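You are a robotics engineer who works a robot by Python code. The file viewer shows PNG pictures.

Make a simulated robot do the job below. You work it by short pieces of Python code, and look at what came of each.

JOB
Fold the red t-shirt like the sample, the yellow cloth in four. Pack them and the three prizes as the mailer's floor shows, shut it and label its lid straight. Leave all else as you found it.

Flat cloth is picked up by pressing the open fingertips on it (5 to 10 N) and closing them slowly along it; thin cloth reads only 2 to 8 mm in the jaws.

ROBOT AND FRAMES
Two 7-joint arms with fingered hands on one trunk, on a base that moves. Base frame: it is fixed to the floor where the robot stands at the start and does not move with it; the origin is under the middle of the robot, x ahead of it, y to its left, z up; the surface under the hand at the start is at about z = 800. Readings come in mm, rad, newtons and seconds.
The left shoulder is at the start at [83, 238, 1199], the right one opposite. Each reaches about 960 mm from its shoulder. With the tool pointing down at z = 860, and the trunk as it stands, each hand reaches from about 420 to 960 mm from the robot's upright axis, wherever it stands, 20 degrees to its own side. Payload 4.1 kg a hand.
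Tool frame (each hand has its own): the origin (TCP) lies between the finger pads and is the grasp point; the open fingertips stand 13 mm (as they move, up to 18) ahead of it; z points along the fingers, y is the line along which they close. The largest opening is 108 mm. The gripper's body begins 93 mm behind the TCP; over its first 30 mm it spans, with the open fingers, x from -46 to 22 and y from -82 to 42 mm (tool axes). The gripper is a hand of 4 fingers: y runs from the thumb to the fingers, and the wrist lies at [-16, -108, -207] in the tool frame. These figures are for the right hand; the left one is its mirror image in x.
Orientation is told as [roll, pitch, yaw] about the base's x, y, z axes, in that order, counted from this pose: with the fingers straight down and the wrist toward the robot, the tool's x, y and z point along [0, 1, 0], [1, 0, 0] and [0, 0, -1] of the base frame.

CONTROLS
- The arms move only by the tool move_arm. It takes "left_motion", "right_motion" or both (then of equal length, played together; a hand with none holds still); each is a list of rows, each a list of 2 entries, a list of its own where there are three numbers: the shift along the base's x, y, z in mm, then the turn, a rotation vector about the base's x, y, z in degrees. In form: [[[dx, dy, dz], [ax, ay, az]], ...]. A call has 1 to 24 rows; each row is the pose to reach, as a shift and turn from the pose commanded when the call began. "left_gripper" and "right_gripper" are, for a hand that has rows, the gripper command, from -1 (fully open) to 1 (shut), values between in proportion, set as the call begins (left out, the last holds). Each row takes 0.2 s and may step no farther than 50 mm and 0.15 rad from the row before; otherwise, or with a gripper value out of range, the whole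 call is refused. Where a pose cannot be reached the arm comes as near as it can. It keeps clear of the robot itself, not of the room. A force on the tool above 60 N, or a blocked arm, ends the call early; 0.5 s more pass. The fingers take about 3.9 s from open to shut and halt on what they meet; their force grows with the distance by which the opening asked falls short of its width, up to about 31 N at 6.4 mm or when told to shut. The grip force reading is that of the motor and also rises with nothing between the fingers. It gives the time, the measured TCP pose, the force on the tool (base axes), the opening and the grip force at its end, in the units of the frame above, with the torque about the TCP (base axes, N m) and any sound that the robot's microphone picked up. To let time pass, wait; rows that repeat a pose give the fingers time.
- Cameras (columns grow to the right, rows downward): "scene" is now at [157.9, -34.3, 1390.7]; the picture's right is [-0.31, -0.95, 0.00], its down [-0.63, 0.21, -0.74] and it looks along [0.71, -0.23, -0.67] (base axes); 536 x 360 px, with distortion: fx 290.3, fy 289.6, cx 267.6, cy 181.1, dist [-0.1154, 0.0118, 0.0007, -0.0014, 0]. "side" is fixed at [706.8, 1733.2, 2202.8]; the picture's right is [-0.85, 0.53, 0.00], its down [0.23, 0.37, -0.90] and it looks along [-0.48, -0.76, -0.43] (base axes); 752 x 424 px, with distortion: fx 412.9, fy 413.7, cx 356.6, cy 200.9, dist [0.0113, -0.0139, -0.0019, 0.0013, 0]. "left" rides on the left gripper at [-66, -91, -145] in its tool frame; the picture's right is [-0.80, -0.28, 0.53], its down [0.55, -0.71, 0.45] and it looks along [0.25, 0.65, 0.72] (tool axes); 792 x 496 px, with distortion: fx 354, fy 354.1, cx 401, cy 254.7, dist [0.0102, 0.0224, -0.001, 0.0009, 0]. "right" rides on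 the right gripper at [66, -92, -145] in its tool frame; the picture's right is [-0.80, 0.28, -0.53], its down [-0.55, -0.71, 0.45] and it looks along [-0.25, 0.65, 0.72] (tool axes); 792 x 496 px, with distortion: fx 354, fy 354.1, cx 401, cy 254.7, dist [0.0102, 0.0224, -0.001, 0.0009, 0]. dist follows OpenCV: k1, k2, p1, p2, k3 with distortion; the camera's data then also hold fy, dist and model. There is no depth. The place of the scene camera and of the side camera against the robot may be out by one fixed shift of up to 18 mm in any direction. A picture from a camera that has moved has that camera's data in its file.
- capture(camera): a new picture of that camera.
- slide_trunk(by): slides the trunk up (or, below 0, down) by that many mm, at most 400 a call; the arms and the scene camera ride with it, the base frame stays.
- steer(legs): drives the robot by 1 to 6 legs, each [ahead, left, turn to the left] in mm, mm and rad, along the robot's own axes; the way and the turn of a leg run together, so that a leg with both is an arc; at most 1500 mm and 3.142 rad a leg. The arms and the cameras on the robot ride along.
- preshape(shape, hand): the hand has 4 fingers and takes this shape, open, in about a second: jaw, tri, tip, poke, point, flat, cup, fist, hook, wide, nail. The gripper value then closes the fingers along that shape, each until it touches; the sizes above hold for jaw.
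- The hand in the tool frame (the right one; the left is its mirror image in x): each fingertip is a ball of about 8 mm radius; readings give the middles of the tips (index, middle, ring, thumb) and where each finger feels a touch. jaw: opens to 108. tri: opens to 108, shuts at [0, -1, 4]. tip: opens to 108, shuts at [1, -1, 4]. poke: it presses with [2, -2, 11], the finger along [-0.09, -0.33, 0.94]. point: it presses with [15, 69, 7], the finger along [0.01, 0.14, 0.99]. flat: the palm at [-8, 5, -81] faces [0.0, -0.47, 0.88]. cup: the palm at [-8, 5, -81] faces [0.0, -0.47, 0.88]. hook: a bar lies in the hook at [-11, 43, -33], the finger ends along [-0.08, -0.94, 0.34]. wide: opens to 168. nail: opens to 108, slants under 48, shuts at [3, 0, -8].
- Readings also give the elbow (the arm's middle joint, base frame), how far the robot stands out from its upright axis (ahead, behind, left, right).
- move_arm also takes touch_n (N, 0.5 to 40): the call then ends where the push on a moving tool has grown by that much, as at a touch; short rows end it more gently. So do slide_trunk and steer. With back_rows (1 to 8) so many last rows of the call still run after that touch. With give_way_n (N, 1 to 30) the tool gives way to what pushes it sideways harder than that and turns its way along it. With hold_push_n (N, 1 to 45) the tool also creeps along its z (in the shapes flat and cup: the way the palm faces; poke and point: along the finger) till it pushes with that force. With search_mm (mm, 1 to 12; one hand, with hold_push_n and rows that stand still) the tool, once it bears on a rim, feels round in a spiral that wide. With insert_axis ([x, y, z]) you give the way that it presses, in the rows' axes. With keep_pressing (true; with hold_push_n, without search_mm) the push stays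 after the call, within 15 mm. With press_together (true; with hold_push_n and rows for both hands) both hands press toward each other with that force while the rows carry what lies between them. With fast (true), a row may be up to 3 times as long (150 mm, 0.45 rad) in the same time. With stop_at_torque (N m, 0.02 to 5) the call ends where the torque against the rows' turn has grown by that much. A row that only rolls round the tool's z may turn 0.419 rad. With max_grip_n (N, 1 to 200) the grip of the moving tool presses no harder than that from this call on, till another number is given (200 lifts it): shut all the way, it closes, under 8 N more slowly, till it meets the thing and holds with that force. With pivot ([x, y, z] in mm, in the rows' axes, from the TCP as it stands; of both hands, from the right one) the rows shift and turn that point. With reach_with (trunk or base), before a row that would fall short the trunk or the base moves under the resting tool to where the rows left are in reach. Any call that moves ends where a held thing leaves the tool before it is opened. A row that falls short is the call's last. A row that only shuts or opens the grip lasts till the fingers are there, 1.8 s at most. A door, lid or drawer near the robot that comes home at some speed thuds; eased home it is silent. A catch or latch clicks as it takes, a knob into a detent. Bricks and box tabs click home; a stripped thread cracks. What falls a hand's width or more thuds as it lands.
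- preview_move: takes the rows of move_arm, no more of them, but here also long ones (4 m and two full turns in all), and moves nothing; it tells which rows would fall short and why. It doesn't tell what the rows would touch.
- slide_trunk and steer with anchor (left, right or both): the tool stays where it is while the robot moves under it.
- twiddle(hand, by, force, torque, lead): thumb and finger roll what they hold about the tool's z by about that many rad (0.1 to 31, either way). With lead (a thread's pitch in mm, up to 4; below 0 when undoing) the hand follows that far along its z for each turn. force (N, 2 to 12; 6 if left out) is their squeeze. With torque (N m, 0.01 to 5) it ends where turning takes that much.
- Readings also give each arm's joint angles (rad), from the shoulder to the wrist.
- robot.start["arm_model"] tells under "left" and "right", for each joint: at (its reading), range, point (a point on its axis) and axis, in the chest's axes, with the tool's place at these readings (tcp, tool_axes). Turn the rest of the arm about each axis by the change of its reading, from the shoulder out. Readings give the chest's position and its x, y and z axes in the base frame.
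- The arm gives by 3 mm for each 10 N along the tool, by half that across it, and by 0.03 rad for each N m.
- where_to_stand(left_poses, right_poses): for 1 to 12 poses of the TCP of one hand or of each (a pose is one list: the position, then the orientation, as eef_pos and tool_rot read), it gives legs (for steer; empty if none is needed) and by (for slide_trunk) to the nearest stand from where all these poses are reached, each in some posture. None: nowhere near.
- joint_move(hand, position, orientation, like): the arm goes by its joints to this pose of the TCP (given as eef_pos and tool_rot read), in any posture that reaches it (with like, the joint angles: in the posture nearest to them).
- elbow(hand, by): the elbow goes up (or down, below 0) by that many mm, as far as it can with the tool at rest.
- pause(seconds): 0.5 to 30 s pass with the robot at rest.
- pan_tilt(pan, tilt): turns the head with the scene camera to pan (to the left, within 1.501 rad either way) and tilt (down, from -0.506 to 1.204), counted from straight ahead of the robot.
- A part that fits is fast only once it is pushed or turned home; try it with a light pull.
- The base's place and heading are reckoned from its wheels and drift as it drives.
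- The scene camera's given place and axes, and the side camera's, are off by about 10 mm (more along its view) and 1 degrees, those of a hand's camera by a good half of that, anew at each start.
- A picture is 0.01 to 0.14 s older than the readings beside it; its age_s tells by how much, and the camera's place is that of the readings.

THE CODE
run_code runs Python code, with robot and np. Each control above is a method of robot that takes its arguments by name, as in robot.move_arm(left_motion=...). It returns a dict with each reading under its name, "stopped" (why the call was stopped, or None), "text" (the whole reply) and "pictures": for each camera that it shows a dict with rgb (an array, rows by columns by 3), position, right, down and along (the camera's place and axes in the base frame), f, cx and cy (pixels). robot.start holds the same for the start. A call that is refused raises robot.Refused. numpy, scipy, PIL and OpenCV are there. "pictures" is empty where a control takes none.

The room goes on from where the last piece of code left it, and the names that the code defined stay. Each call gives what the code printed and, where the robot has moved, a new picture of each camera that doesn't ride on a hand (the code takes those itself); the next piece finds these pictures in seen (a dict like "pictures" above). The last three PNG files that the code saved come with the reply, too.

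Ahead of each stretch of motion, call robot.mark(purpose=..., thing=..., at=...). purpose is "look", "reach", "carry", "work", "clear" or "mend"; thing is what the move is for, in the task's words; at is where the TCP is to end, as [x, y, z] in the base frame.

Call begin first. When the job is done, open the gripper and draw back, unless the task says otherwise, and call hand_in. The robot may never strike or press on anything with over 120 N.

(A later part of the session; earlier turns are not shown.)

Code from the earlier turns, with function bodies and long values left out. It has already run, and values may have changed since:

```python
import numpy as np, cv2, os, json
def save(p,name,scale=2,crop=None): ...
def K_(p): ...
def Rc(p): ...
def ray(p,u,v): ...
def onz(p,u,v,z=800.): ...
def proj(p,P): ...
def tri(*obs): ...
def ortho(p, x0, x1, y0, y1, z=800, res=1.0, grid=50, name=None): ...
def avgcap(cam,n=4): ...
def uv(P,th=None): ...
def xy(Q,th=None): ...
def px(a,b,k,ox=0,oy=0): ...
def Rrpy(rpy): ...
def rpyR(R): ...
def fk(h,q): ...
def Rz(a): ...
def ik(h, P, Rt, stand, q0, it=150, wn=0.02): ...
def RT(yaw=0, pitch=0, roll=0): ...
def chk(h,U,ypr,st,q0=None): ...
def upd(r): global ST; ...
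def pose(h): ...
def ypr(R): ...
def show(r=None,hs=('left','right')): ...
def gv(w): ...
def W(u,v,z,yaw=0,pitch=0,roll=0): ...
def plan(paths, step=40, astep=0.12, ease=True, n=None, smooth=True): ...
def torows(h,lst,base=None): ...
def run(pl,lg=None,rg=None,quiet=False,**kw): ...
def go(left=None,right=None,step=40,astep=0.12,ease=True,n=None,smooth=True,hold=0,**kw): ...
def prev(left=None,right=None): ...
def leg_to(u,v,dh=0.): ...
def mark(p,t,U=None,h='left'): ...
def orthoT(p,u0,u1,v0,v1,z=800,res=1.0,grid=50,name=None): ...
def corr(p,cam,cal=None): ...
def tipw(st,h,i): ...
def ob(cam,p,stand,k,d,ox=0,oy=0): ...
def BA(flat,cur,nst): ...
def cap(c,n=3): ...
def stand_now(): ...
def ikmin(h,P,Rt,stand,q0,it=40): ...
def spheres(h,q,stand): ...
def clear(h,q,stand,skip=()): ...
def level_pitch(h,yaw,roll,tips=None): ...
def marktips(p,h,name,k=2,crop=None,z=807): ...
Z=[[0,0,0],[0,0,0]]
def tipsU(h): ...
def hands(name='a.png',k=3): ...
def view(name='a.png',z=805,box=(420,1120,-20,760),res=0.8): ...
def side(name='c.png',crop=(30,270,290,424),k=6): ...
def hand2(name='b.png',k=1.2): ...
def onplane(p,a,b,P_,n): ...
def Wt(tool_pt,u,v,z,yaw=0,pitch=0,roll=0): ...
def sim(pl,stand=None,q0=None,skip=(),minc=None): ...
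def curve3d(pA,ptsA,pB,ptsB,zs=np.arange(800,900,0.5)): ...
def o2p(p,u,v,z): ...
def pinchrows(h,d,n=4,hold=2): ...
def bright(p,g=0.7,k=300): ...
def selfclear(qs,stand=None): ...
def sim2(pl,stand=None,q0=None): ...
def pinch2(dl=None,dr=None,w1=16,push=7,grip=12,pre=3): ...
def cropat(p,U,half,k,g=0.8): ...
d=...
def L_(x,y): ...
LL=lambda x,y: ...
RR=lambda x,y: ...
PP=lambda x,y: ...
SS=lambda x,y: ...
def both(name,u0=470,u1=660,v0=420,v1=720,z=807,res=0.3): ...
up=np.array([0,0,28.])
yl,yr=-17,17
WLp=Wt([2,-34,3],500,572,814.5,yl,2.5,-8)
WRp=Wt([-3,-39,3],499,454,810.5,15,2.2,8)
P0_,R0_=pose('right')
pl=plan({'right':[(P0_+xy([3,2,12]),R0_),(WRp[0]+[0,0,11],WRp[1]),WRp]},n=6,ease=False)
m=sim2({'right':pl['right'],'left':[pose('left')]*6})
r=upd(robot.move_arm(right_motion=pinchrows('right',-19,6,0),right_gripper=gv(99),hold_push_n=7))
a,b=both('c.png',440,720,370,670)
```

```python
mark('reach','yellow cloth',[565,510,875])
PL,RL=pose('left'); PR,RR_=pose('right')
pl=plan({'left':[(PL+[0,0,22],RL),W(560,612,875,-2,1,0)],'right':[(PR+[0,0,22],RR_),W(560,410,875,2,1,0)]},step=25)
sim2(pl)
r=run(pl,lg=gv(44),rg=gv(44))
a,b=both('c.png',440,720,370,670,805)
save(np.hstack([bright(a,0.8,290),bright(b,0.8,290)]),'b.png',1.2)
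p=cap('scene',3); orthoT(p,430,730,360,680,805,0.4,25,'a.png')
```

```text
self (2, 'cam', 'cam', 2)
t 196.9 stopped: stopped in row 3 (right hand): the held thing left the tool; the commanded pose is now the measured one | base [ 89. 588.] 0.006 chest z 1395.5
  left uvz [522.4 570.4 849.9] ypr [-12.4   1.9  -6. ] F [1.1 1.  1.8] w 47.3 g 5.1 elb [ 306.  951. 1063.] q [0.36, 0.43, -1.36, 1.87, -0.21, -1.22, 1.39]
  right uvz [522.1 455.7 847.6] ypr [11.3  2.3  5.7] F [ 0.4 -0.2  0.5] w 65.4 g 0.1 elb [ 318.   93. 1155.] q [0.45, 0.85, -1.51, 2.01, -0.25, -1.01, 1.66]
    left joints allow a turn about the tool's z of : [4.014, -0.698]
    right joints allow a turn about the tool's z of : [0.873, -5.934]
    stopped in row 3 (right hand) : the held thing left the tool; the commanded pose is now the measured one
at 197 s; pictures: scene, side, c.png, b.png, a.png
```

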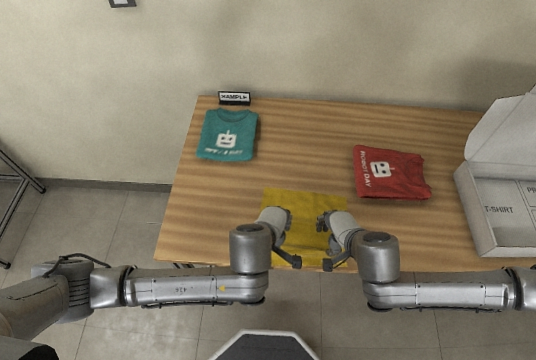

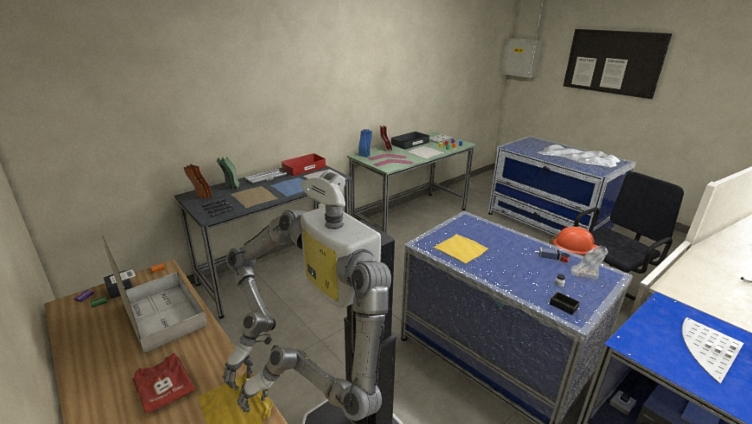

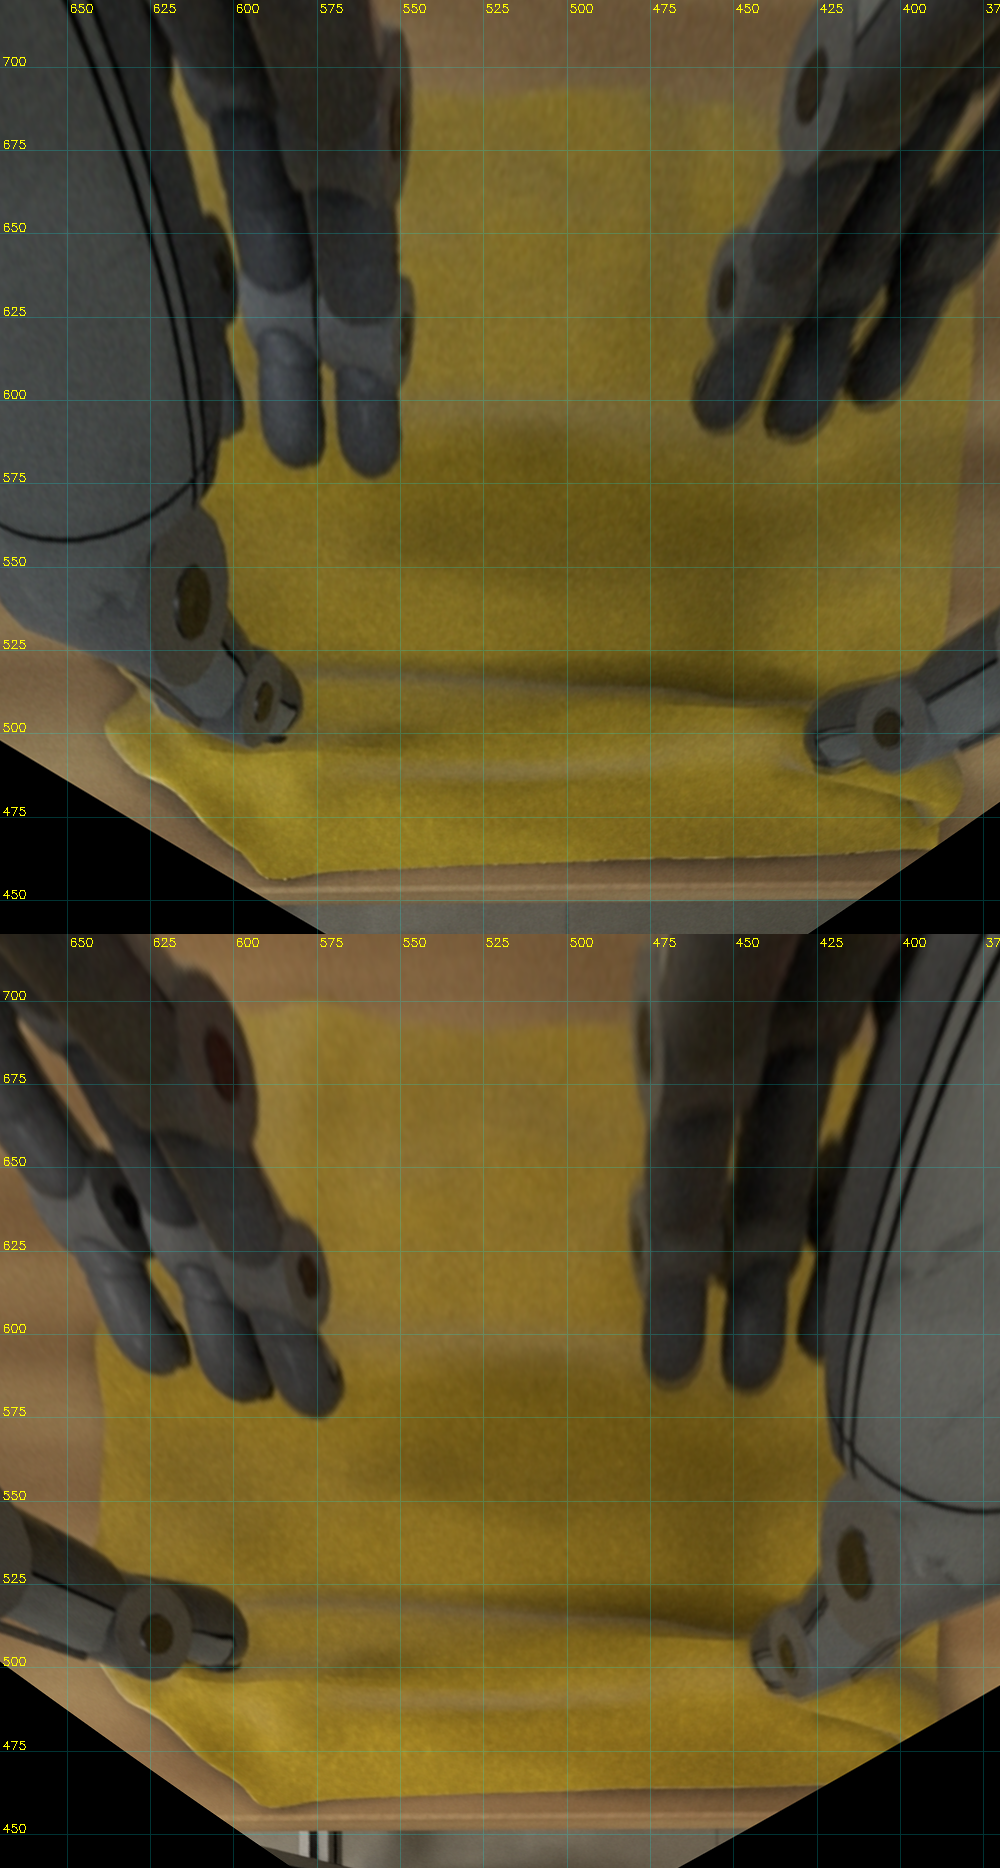

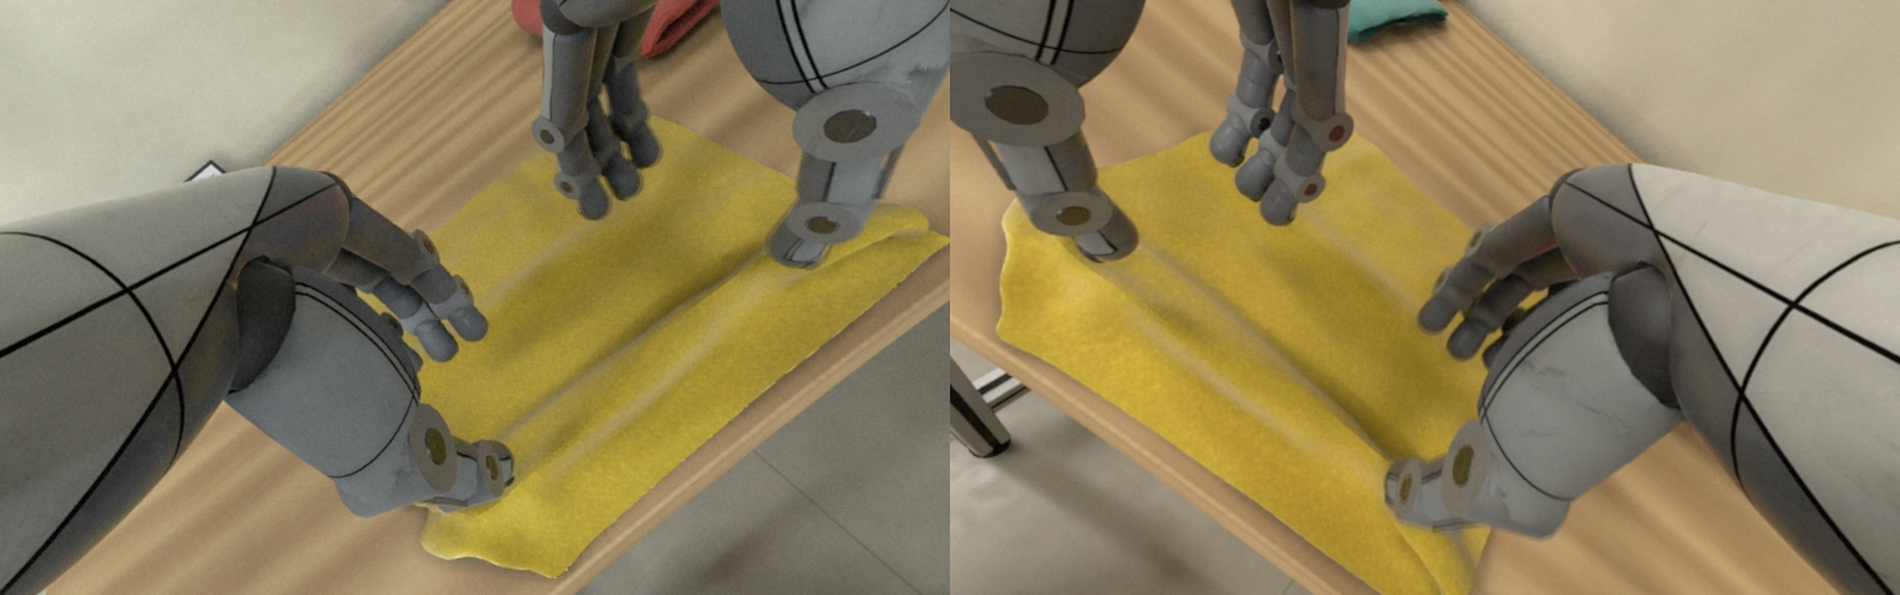

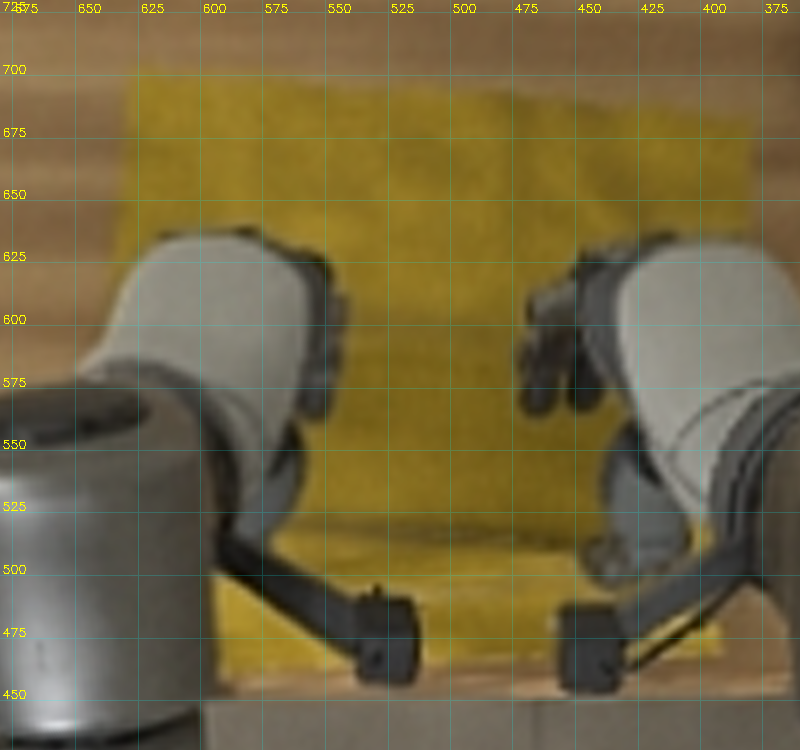

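```python
a=cap('left',4); b=cap('right',4)
save(bright(a,0.8,290),'a.png',8,(330,390,500,496))
save(bright(b,0.8,290),'b.png',8,(10,140,170,320))
ps=cap('side',3); save(bright(ps,0.8,290),'c.png',12,(190,360,290,424))
```

```text
at 197 s; pictures: a.png, b.png, c.png
```

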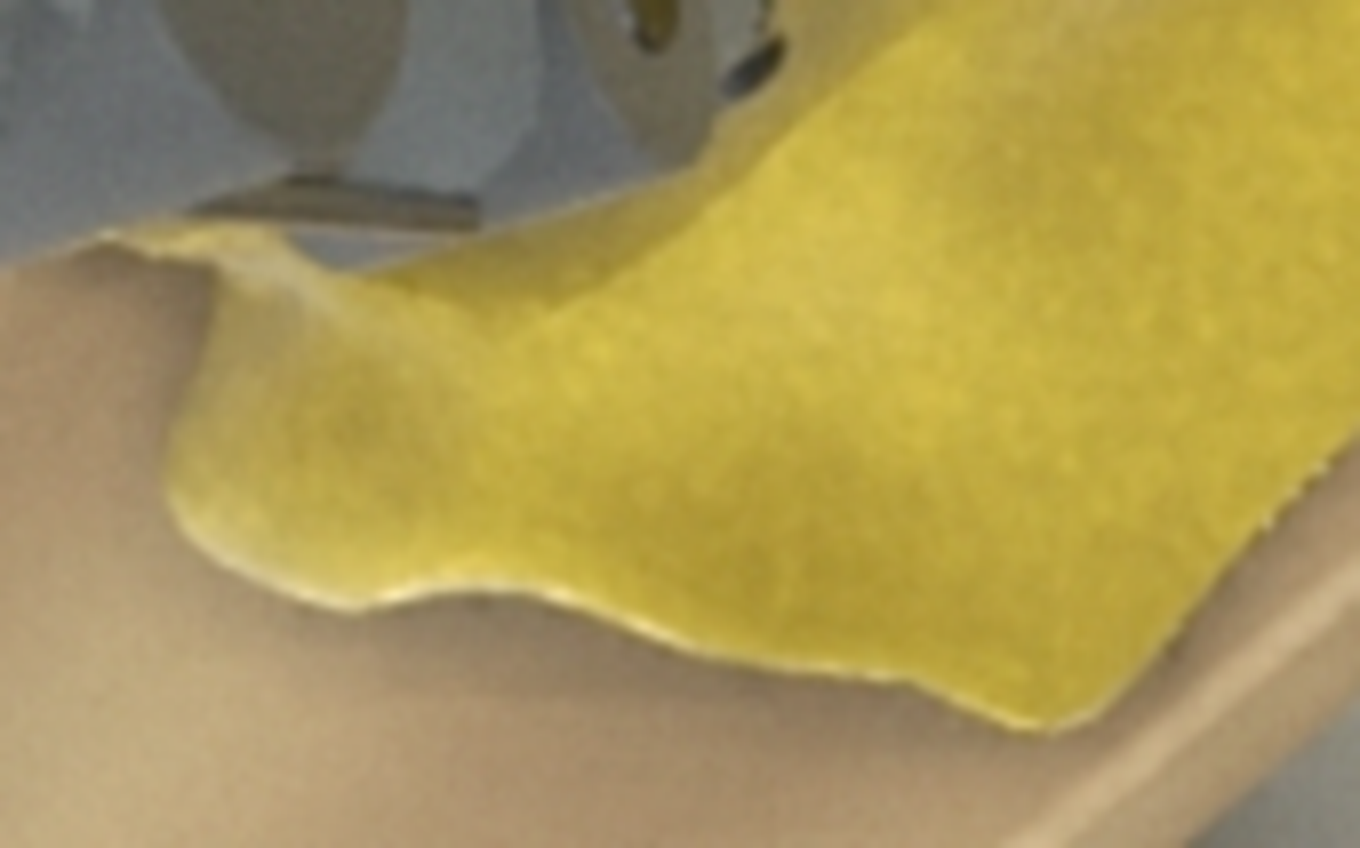

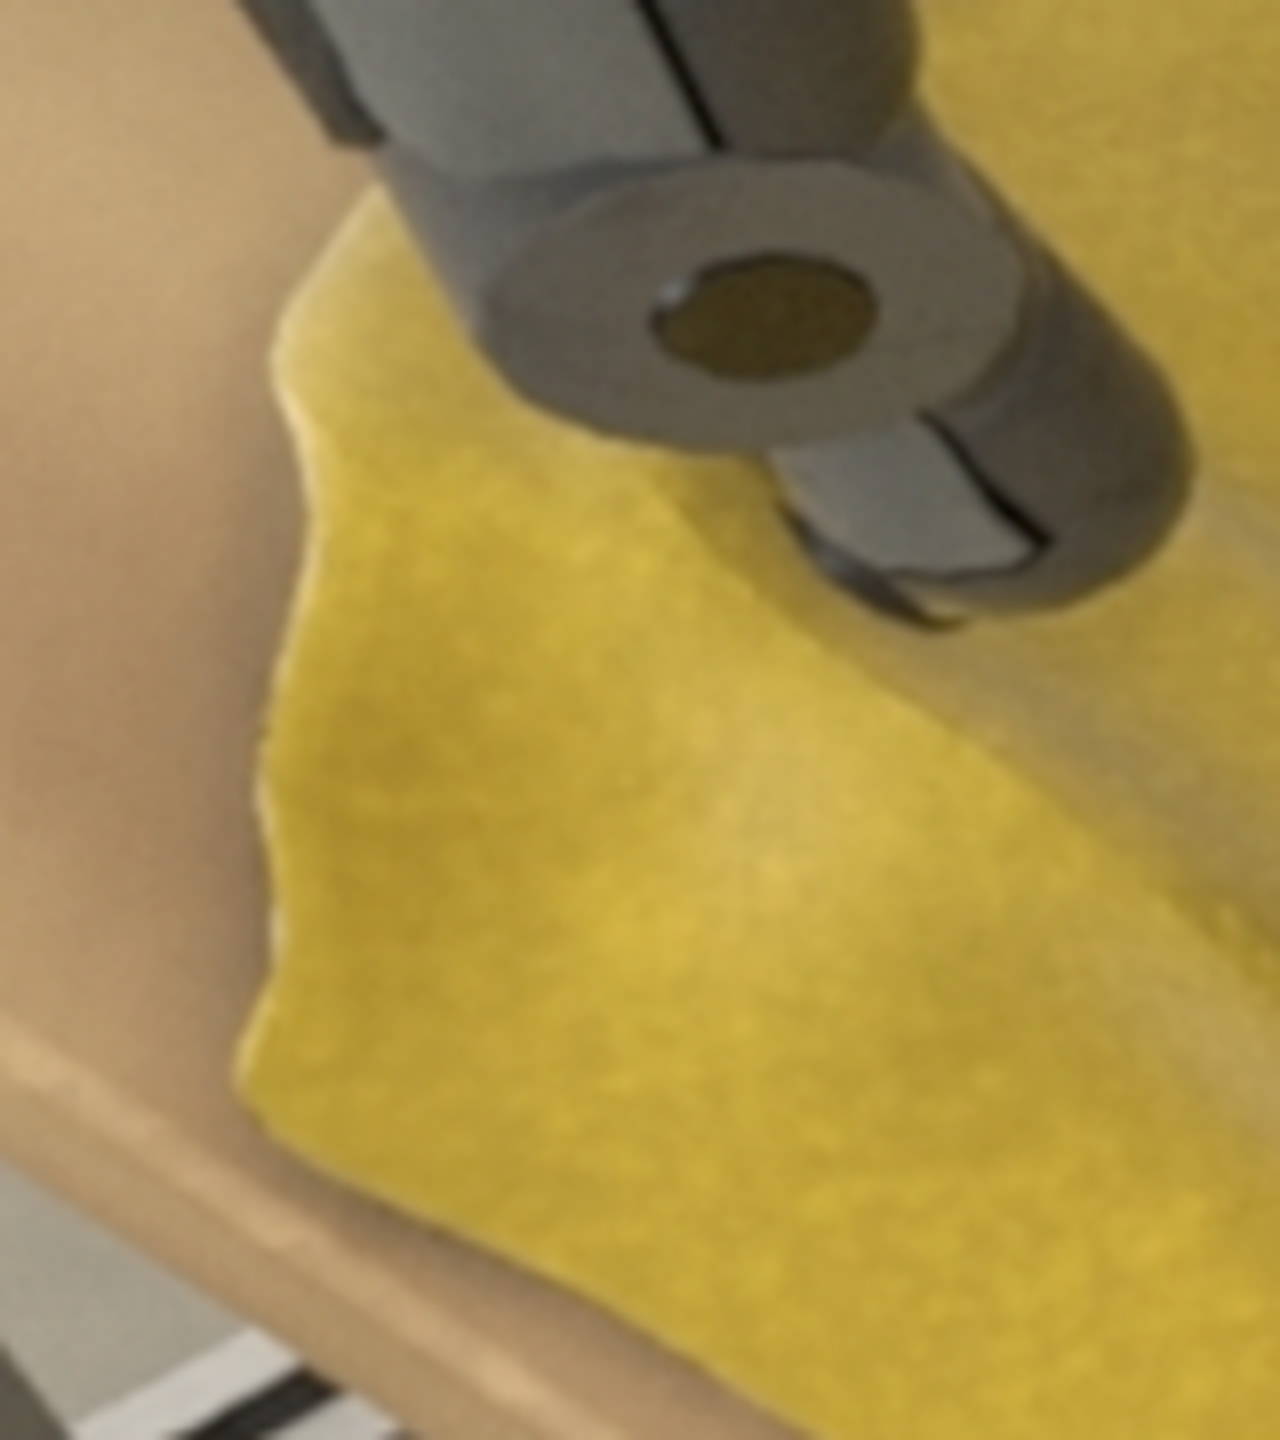

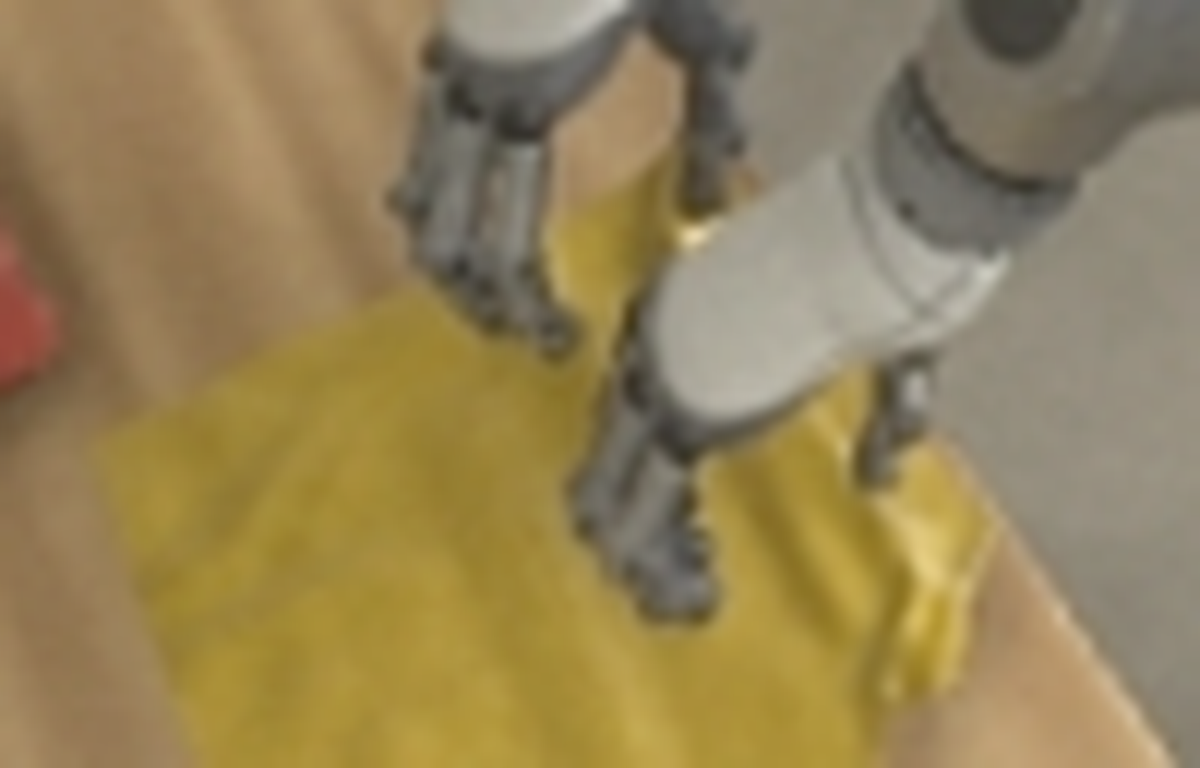

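```python
mark('mend','yellow cloth',[512,535,814])
pl=plan({'left':[W(520,610,865,-12,2,-4),W(490,690,880,-10,-5,0)],'right':[W(550,490,845,5,1.5,2),W(576,535,814.5,0,1.2,0)]},step=25)
sim(pl); m=sim2(pl); assert m>10
r=run(pl,lg=gv(44),rg=gv(76))
print(tipsU('right'))
r=upd(robot.move_arm(right_motion=[Z]*2,hold_push_n=4)); show(r,['right']); print(tipsU('right'))
d=xy([-1,0,0])
r=upd(robot.move_arm(right_motion=[[(d*s).round(2).tolist(),[0,0,0]] for s in (8,22,38,53,62)],hold_push_n=4)); show(r,['right']); print(tipsU('right'))
a=cap('left',2); b=cap('right',2)
save(np.hstack([bright(a,0.8,290),bright(b,0.8,290)]),'b.png',1.2)
```

```text
left rows 7 maxerr 0 q [0.32, 0.68, -1.31, 2.14, -0.07, -1.38, 1.31] elb [ 287. 1038. 1100.] {}
right rows 7 maxerr 0 q [0.51, 0.51, -1.47, 1.73, -0.13, -1.28, 1.67] elb [ 361.  207. 1097.] {'table': (59, 'hand', 6)}
self (1, 'cam', 'cam', 1)
Traceback (most recent call last):
  File "code95", line 4, in <module>
    sim(pl); m=sim2(pl); assert m>10
                                ^^^^
AssertionError
at 197 s; pictures: none, as the robot has not moved
```

```python
pl=plan({'left':[W(515,640,868,-14,0,-5),W(490,690,880,-10,-5,0)],'right':[W(545,480,845,9,1.5,4),W(576,535,814.5,0,1.2,0)]},step=28)
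m=sim2(pl); assert m>=1
r=run(pl,lg=gv(44),rg=gv(76))
print(tipsU('right'))
r=upd(robot.move_arm(right_motion=[Z]*2,hold_push_n=4)); show(r,['right']); print(tipsU('right'))
d=xy([-1,0,0])
r=upd(robot.move_arm(right_motion=[[(d*s).round(2).tolist(),[0,0,0]] for s in (8,22,38,53,62)],hold_push_n=4)); show(r,['right']); print(tipsU('right'))
a=cap('left',2); b=cap('right',2)
save(np.hstack([bright(a,0.8,290),bright(b,0.8,290)]),'b.png',1.2)
```

```text
self (21, 'cam', 'cam', 0)
t 199.7 stopped: None | base [ 89. 588.] 0.006 chest z 1395.6
  left uvz [490.7 690.2 880.3] ypr [-9.9 -5.1 -0.1] F [ 0.9  1.9 -1.1] w 43.3 g 0.0 elb [ 289. 1039. 1102.] q [0.33, 0.68, -1.32, 2.15, -0.07, -1.38, 1.33]
  right uvz [575.4 535.  814.2] ypr [ 0.3  1.4 -0.1] F [ 1.3 -1.3  0. ] w 77.1 g 0.1 elb [ 363.  205. 1101.] q [0.53, 0.51, -1.49, 1.74, -0.13, -1.28, 1.68]
    left joints allow a turn about the tool's z of : [1.745, -0.698]
    right joints allow a turn about the tool's z of : [0.873, -6.283]
[[620.2, 544.2, 811.0], [620.8, 525.3, 810.8], [622.3, 508.9, 814.4], [529.9, 529.9, 810.5]]
t 200.6 stopped: None | base [ 89. 588.] 0.006 chest z 1395.7
  right uvz [575.6 534.6 813.1] ypr [ 0.3  1.2 -0. ] F [ 1.1 -0.4  3.1] w 74.5 g 0.1 elb [ 363.  206. 1101.] q [0.53, 0.51, -1.49, 1.74, -0.13, -1.28, 1.68]
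    left_mean force : [0.96, 1.67, -1.12]
    right_mean force : [1.97, -0.61, 2.27]
    right joints allow a turn about the tool's z of : [0.873, -6.283]
[[620.5, 543.8, 809.7], [621.1, 524.9, 809.6], [622.6, 508.4, 813.1], [530.6, 529.6, 810.7]]
t 202.1 stopped: None | base [ 89. 588.] 0.006 chest z 1395.6
  right uvz [513.7 534.7 813.2] ypr [0.2 1.  0. ] F [ 1.5 -0.1  3. ] w 77.1 g 0.1 elb [ 326.  195. 1084.] q [0.43, 0.52, -1.52, 1.84, -0.23, -1.37, 1.7]
    right joints allow a turn about the tool's z of : [0.873, -4.189]
[[558.6, 543.8, 809.7], [559.2, 524.6, 809.9], [560.6, 508.4, 813.0], [467.6, 529.4, 809.4]]
at 202 s; pictures: scene, side, b.png
```

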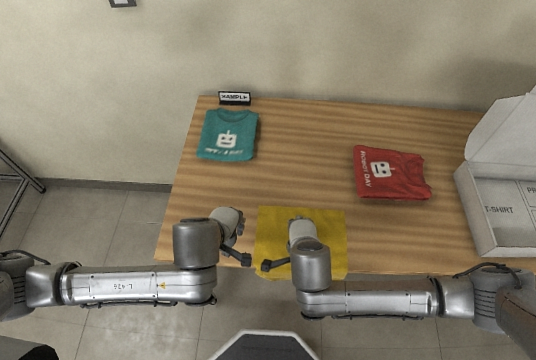

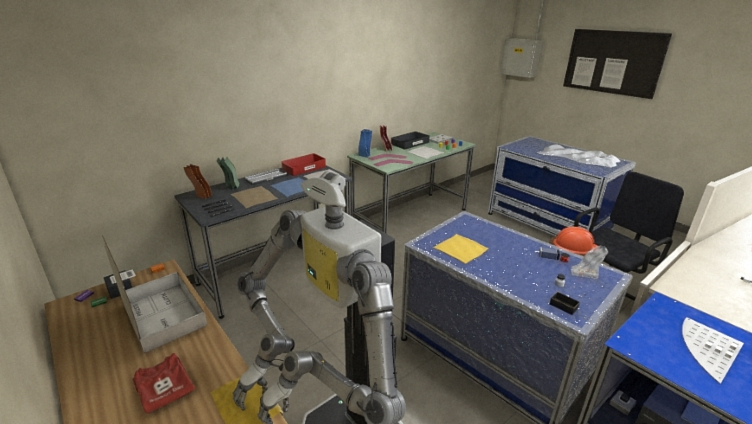

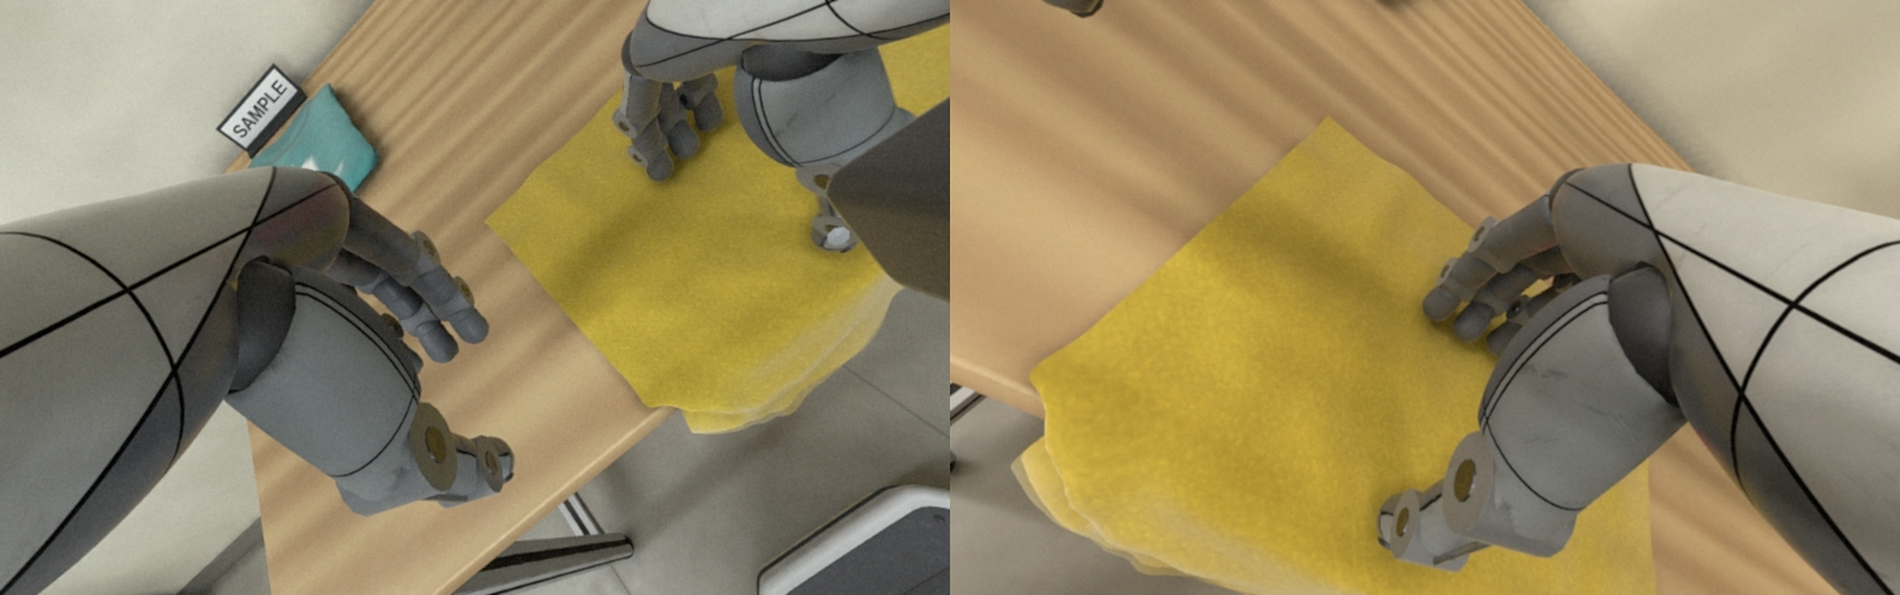

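```python
mark('mend','yellow cloth',[610,535,813])
d=xy([1,0,0])
r=upd(robot.move_arm(right_motion=[[(d*s).round(2).tolist(),[0,0,0]] for s in (6,17,31,46,61,75,88,96)],hold_push_n=4)); show(r,['right']); print(tipsU('right'))
a=cap('left',2); b=cap('right',2)
save(np.hstack([bright(a,0.8,290),bright(b,0.8,290)]),'b.png',1.2)
orthoT(a,440,760,370,680,805,0.3,25,'c.png')
```

```text
t 204.5 stopped: None | base [ 89. 588.] 0.006 chest z 1395.6
  right uvz [609.6 534.6 813.1] ypr [ 0.2  1.1 -0.1] F [ 1.3 -0.2  0.4] w 77.5 g 0.1 elb [ 367.  215. 1099.] q [0.53, 0.48, -1.41, 1.66, -0.09, -1.23, 1.61]
    right joints allow a turn about the tool's z of : [0.873, -6.283]
[[654.5, 543.7, 809.6], [655.1, 524.0, 810.8], [656.5, 508.3, 813.0], [560.5, 528.1, 810.2]]
at 205 s; pictures: scene, side, b.png, c.png
```

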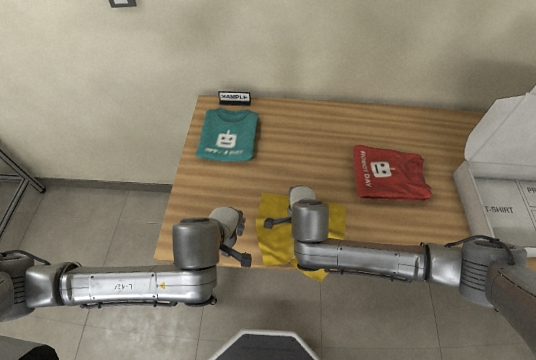

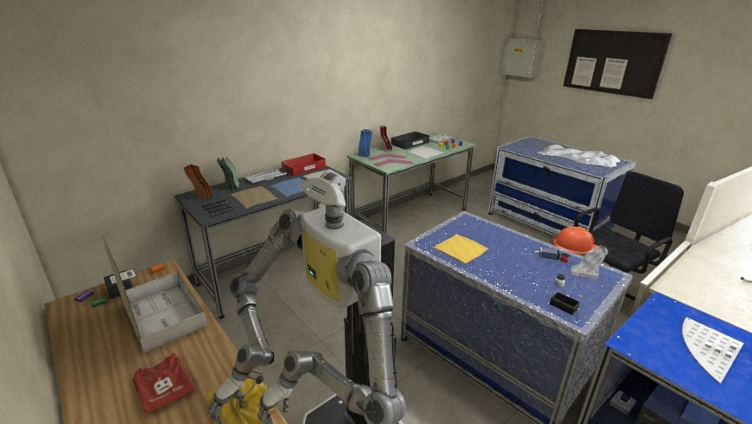

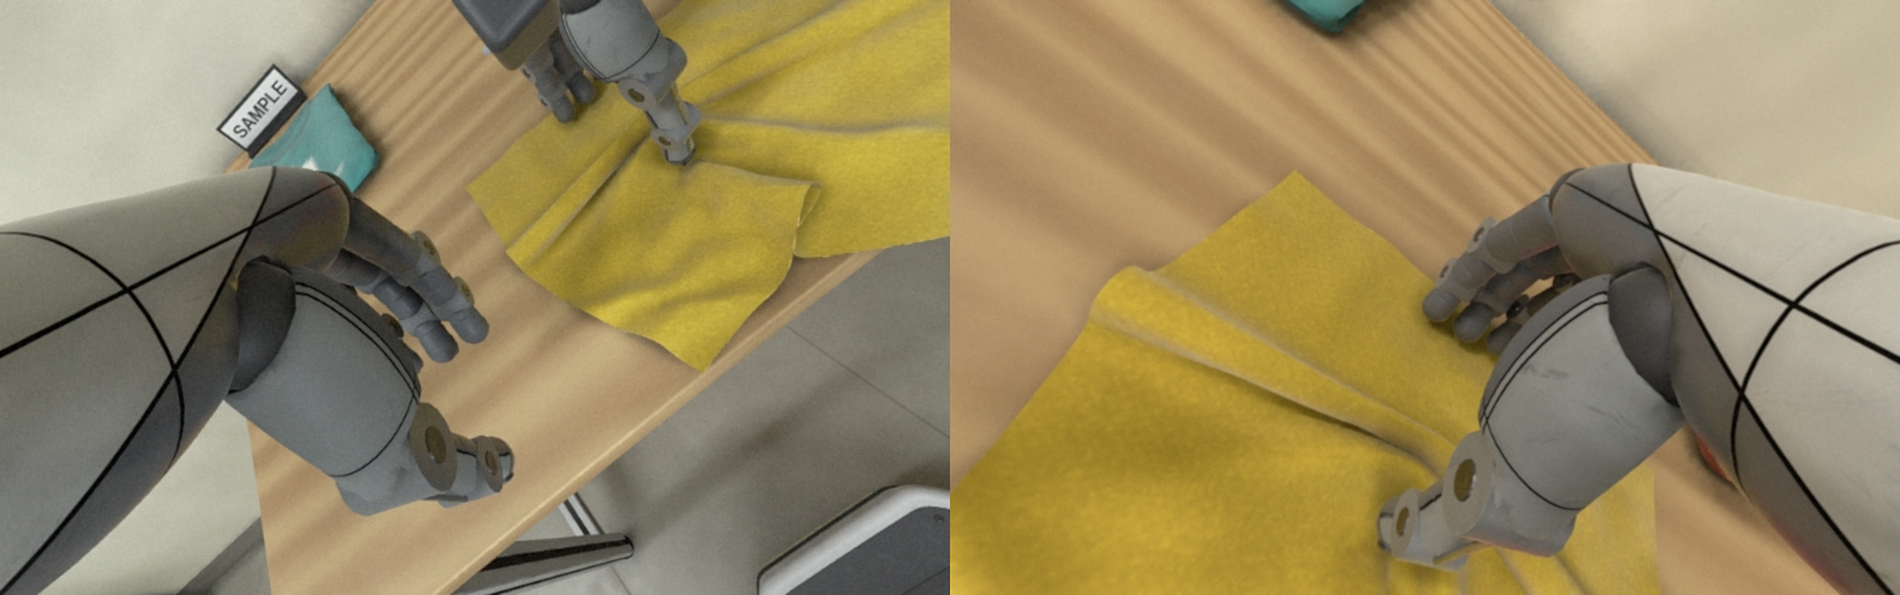

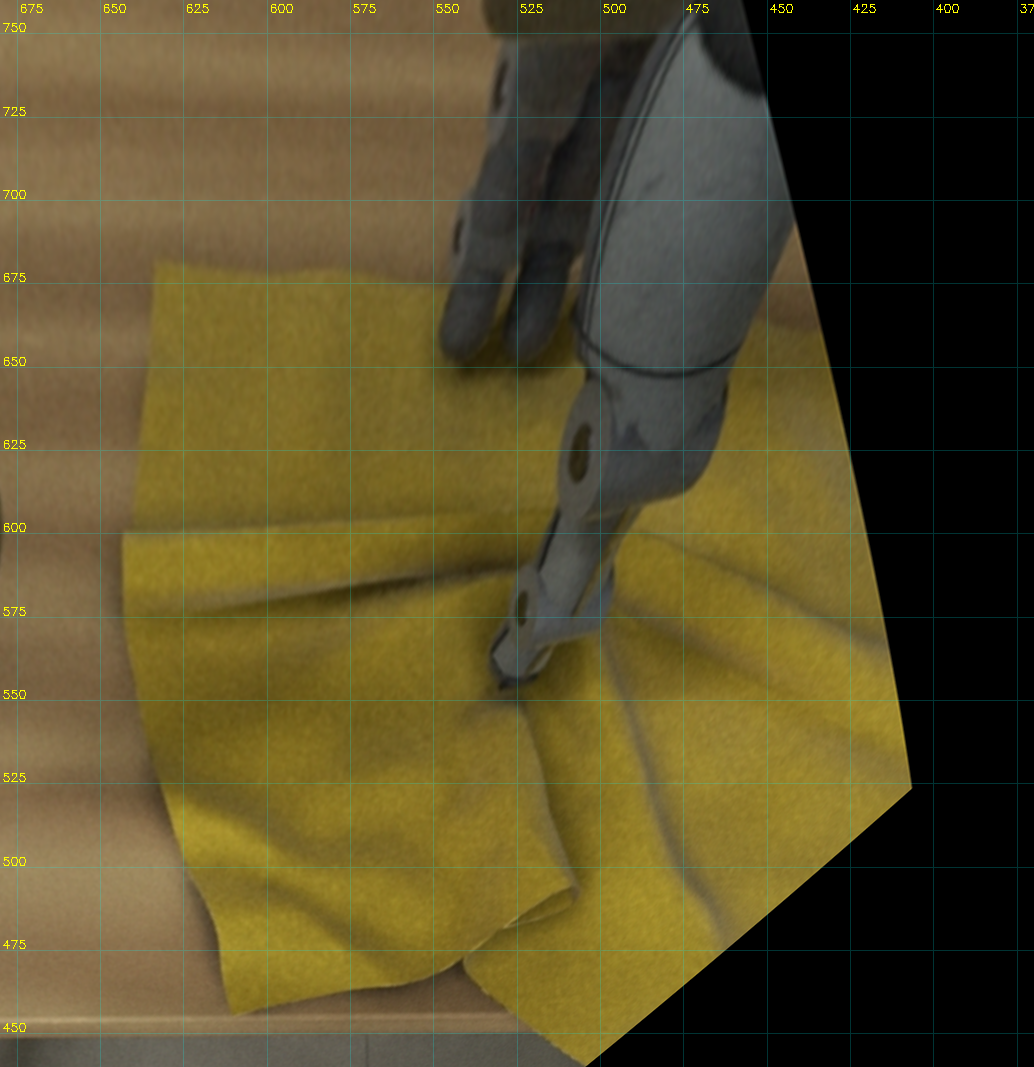

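```python
p=cap('scene',2); print(uv(onz(p,345.5,205,805)),uv(onz(p,262,194,805)))
mark('mend','yellow cloth',[650,510,870])
pl=plan({'left':[W(540,685,880,-8,-2,0),W(650,625,868,-3,1,0)],'right':[W(612,520,850,1,1,0),W(635,400,868,3,1,0)]},step=30)
m=sim2(pl); assert m>5
r=upd(robot.move_arm(right_motion=[[[0,0,12],[0,0,0]]]))
pl=plan({'left':[W(540,685,880,-8,-2,0),W(650,625,868,-3,1,0)],'right':[W(612,510,855,1,1,0),W(635,400,868,3,1,0)]},step=30)
r=run(pl,lg=gv(20),rg=gv(20))
a=cap('left',2); b=cap('right',2); p=cap('scene',3)
save(np.hstack([bright(a,0.8,290),bright(b,0.8,290)]),'b.png',1.2)
orthoT(p,380,730,340,680,805,0.35,25,'a.png')
a,b=both('c.png',500,720,350,670,805)
```

```text
[654.  382.9 805. ] [675.4 633.  805. ]
self (25, 'cam', 'cam', 3)
t 207.9 stopped: None | base [ 89. 588.] 0.006 chest z 1395.2
  left uvz [650.1 623.6 868.1] ypr [-3.2  1.1  0.4] F [1.4 1.8 1.5] w 21.7 g 0.1 elb [ 374.  941. 1095.] q [0.54, 0.43, -1.23, 1.7, -0.01, -1.28, 1.36]
  right uvz [635.7 400.2 868.6] ypr [2.8 1.2 0. ] F [-0.5 -1.   1.3] w 18.2 g 0.0 elb [ 354.  101. 1171.] q [0.54, 0.84, -1.34, 1.88, 0.02, -1.07, 1.51]
    left joints allow a turn about the tool's z of : [1.396, -1.047]
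    right joints allow a turn about the tool's z of : [1.047, -6.109]
at 208 s; pictures: scene, side, b.png, a.png, c.png
```

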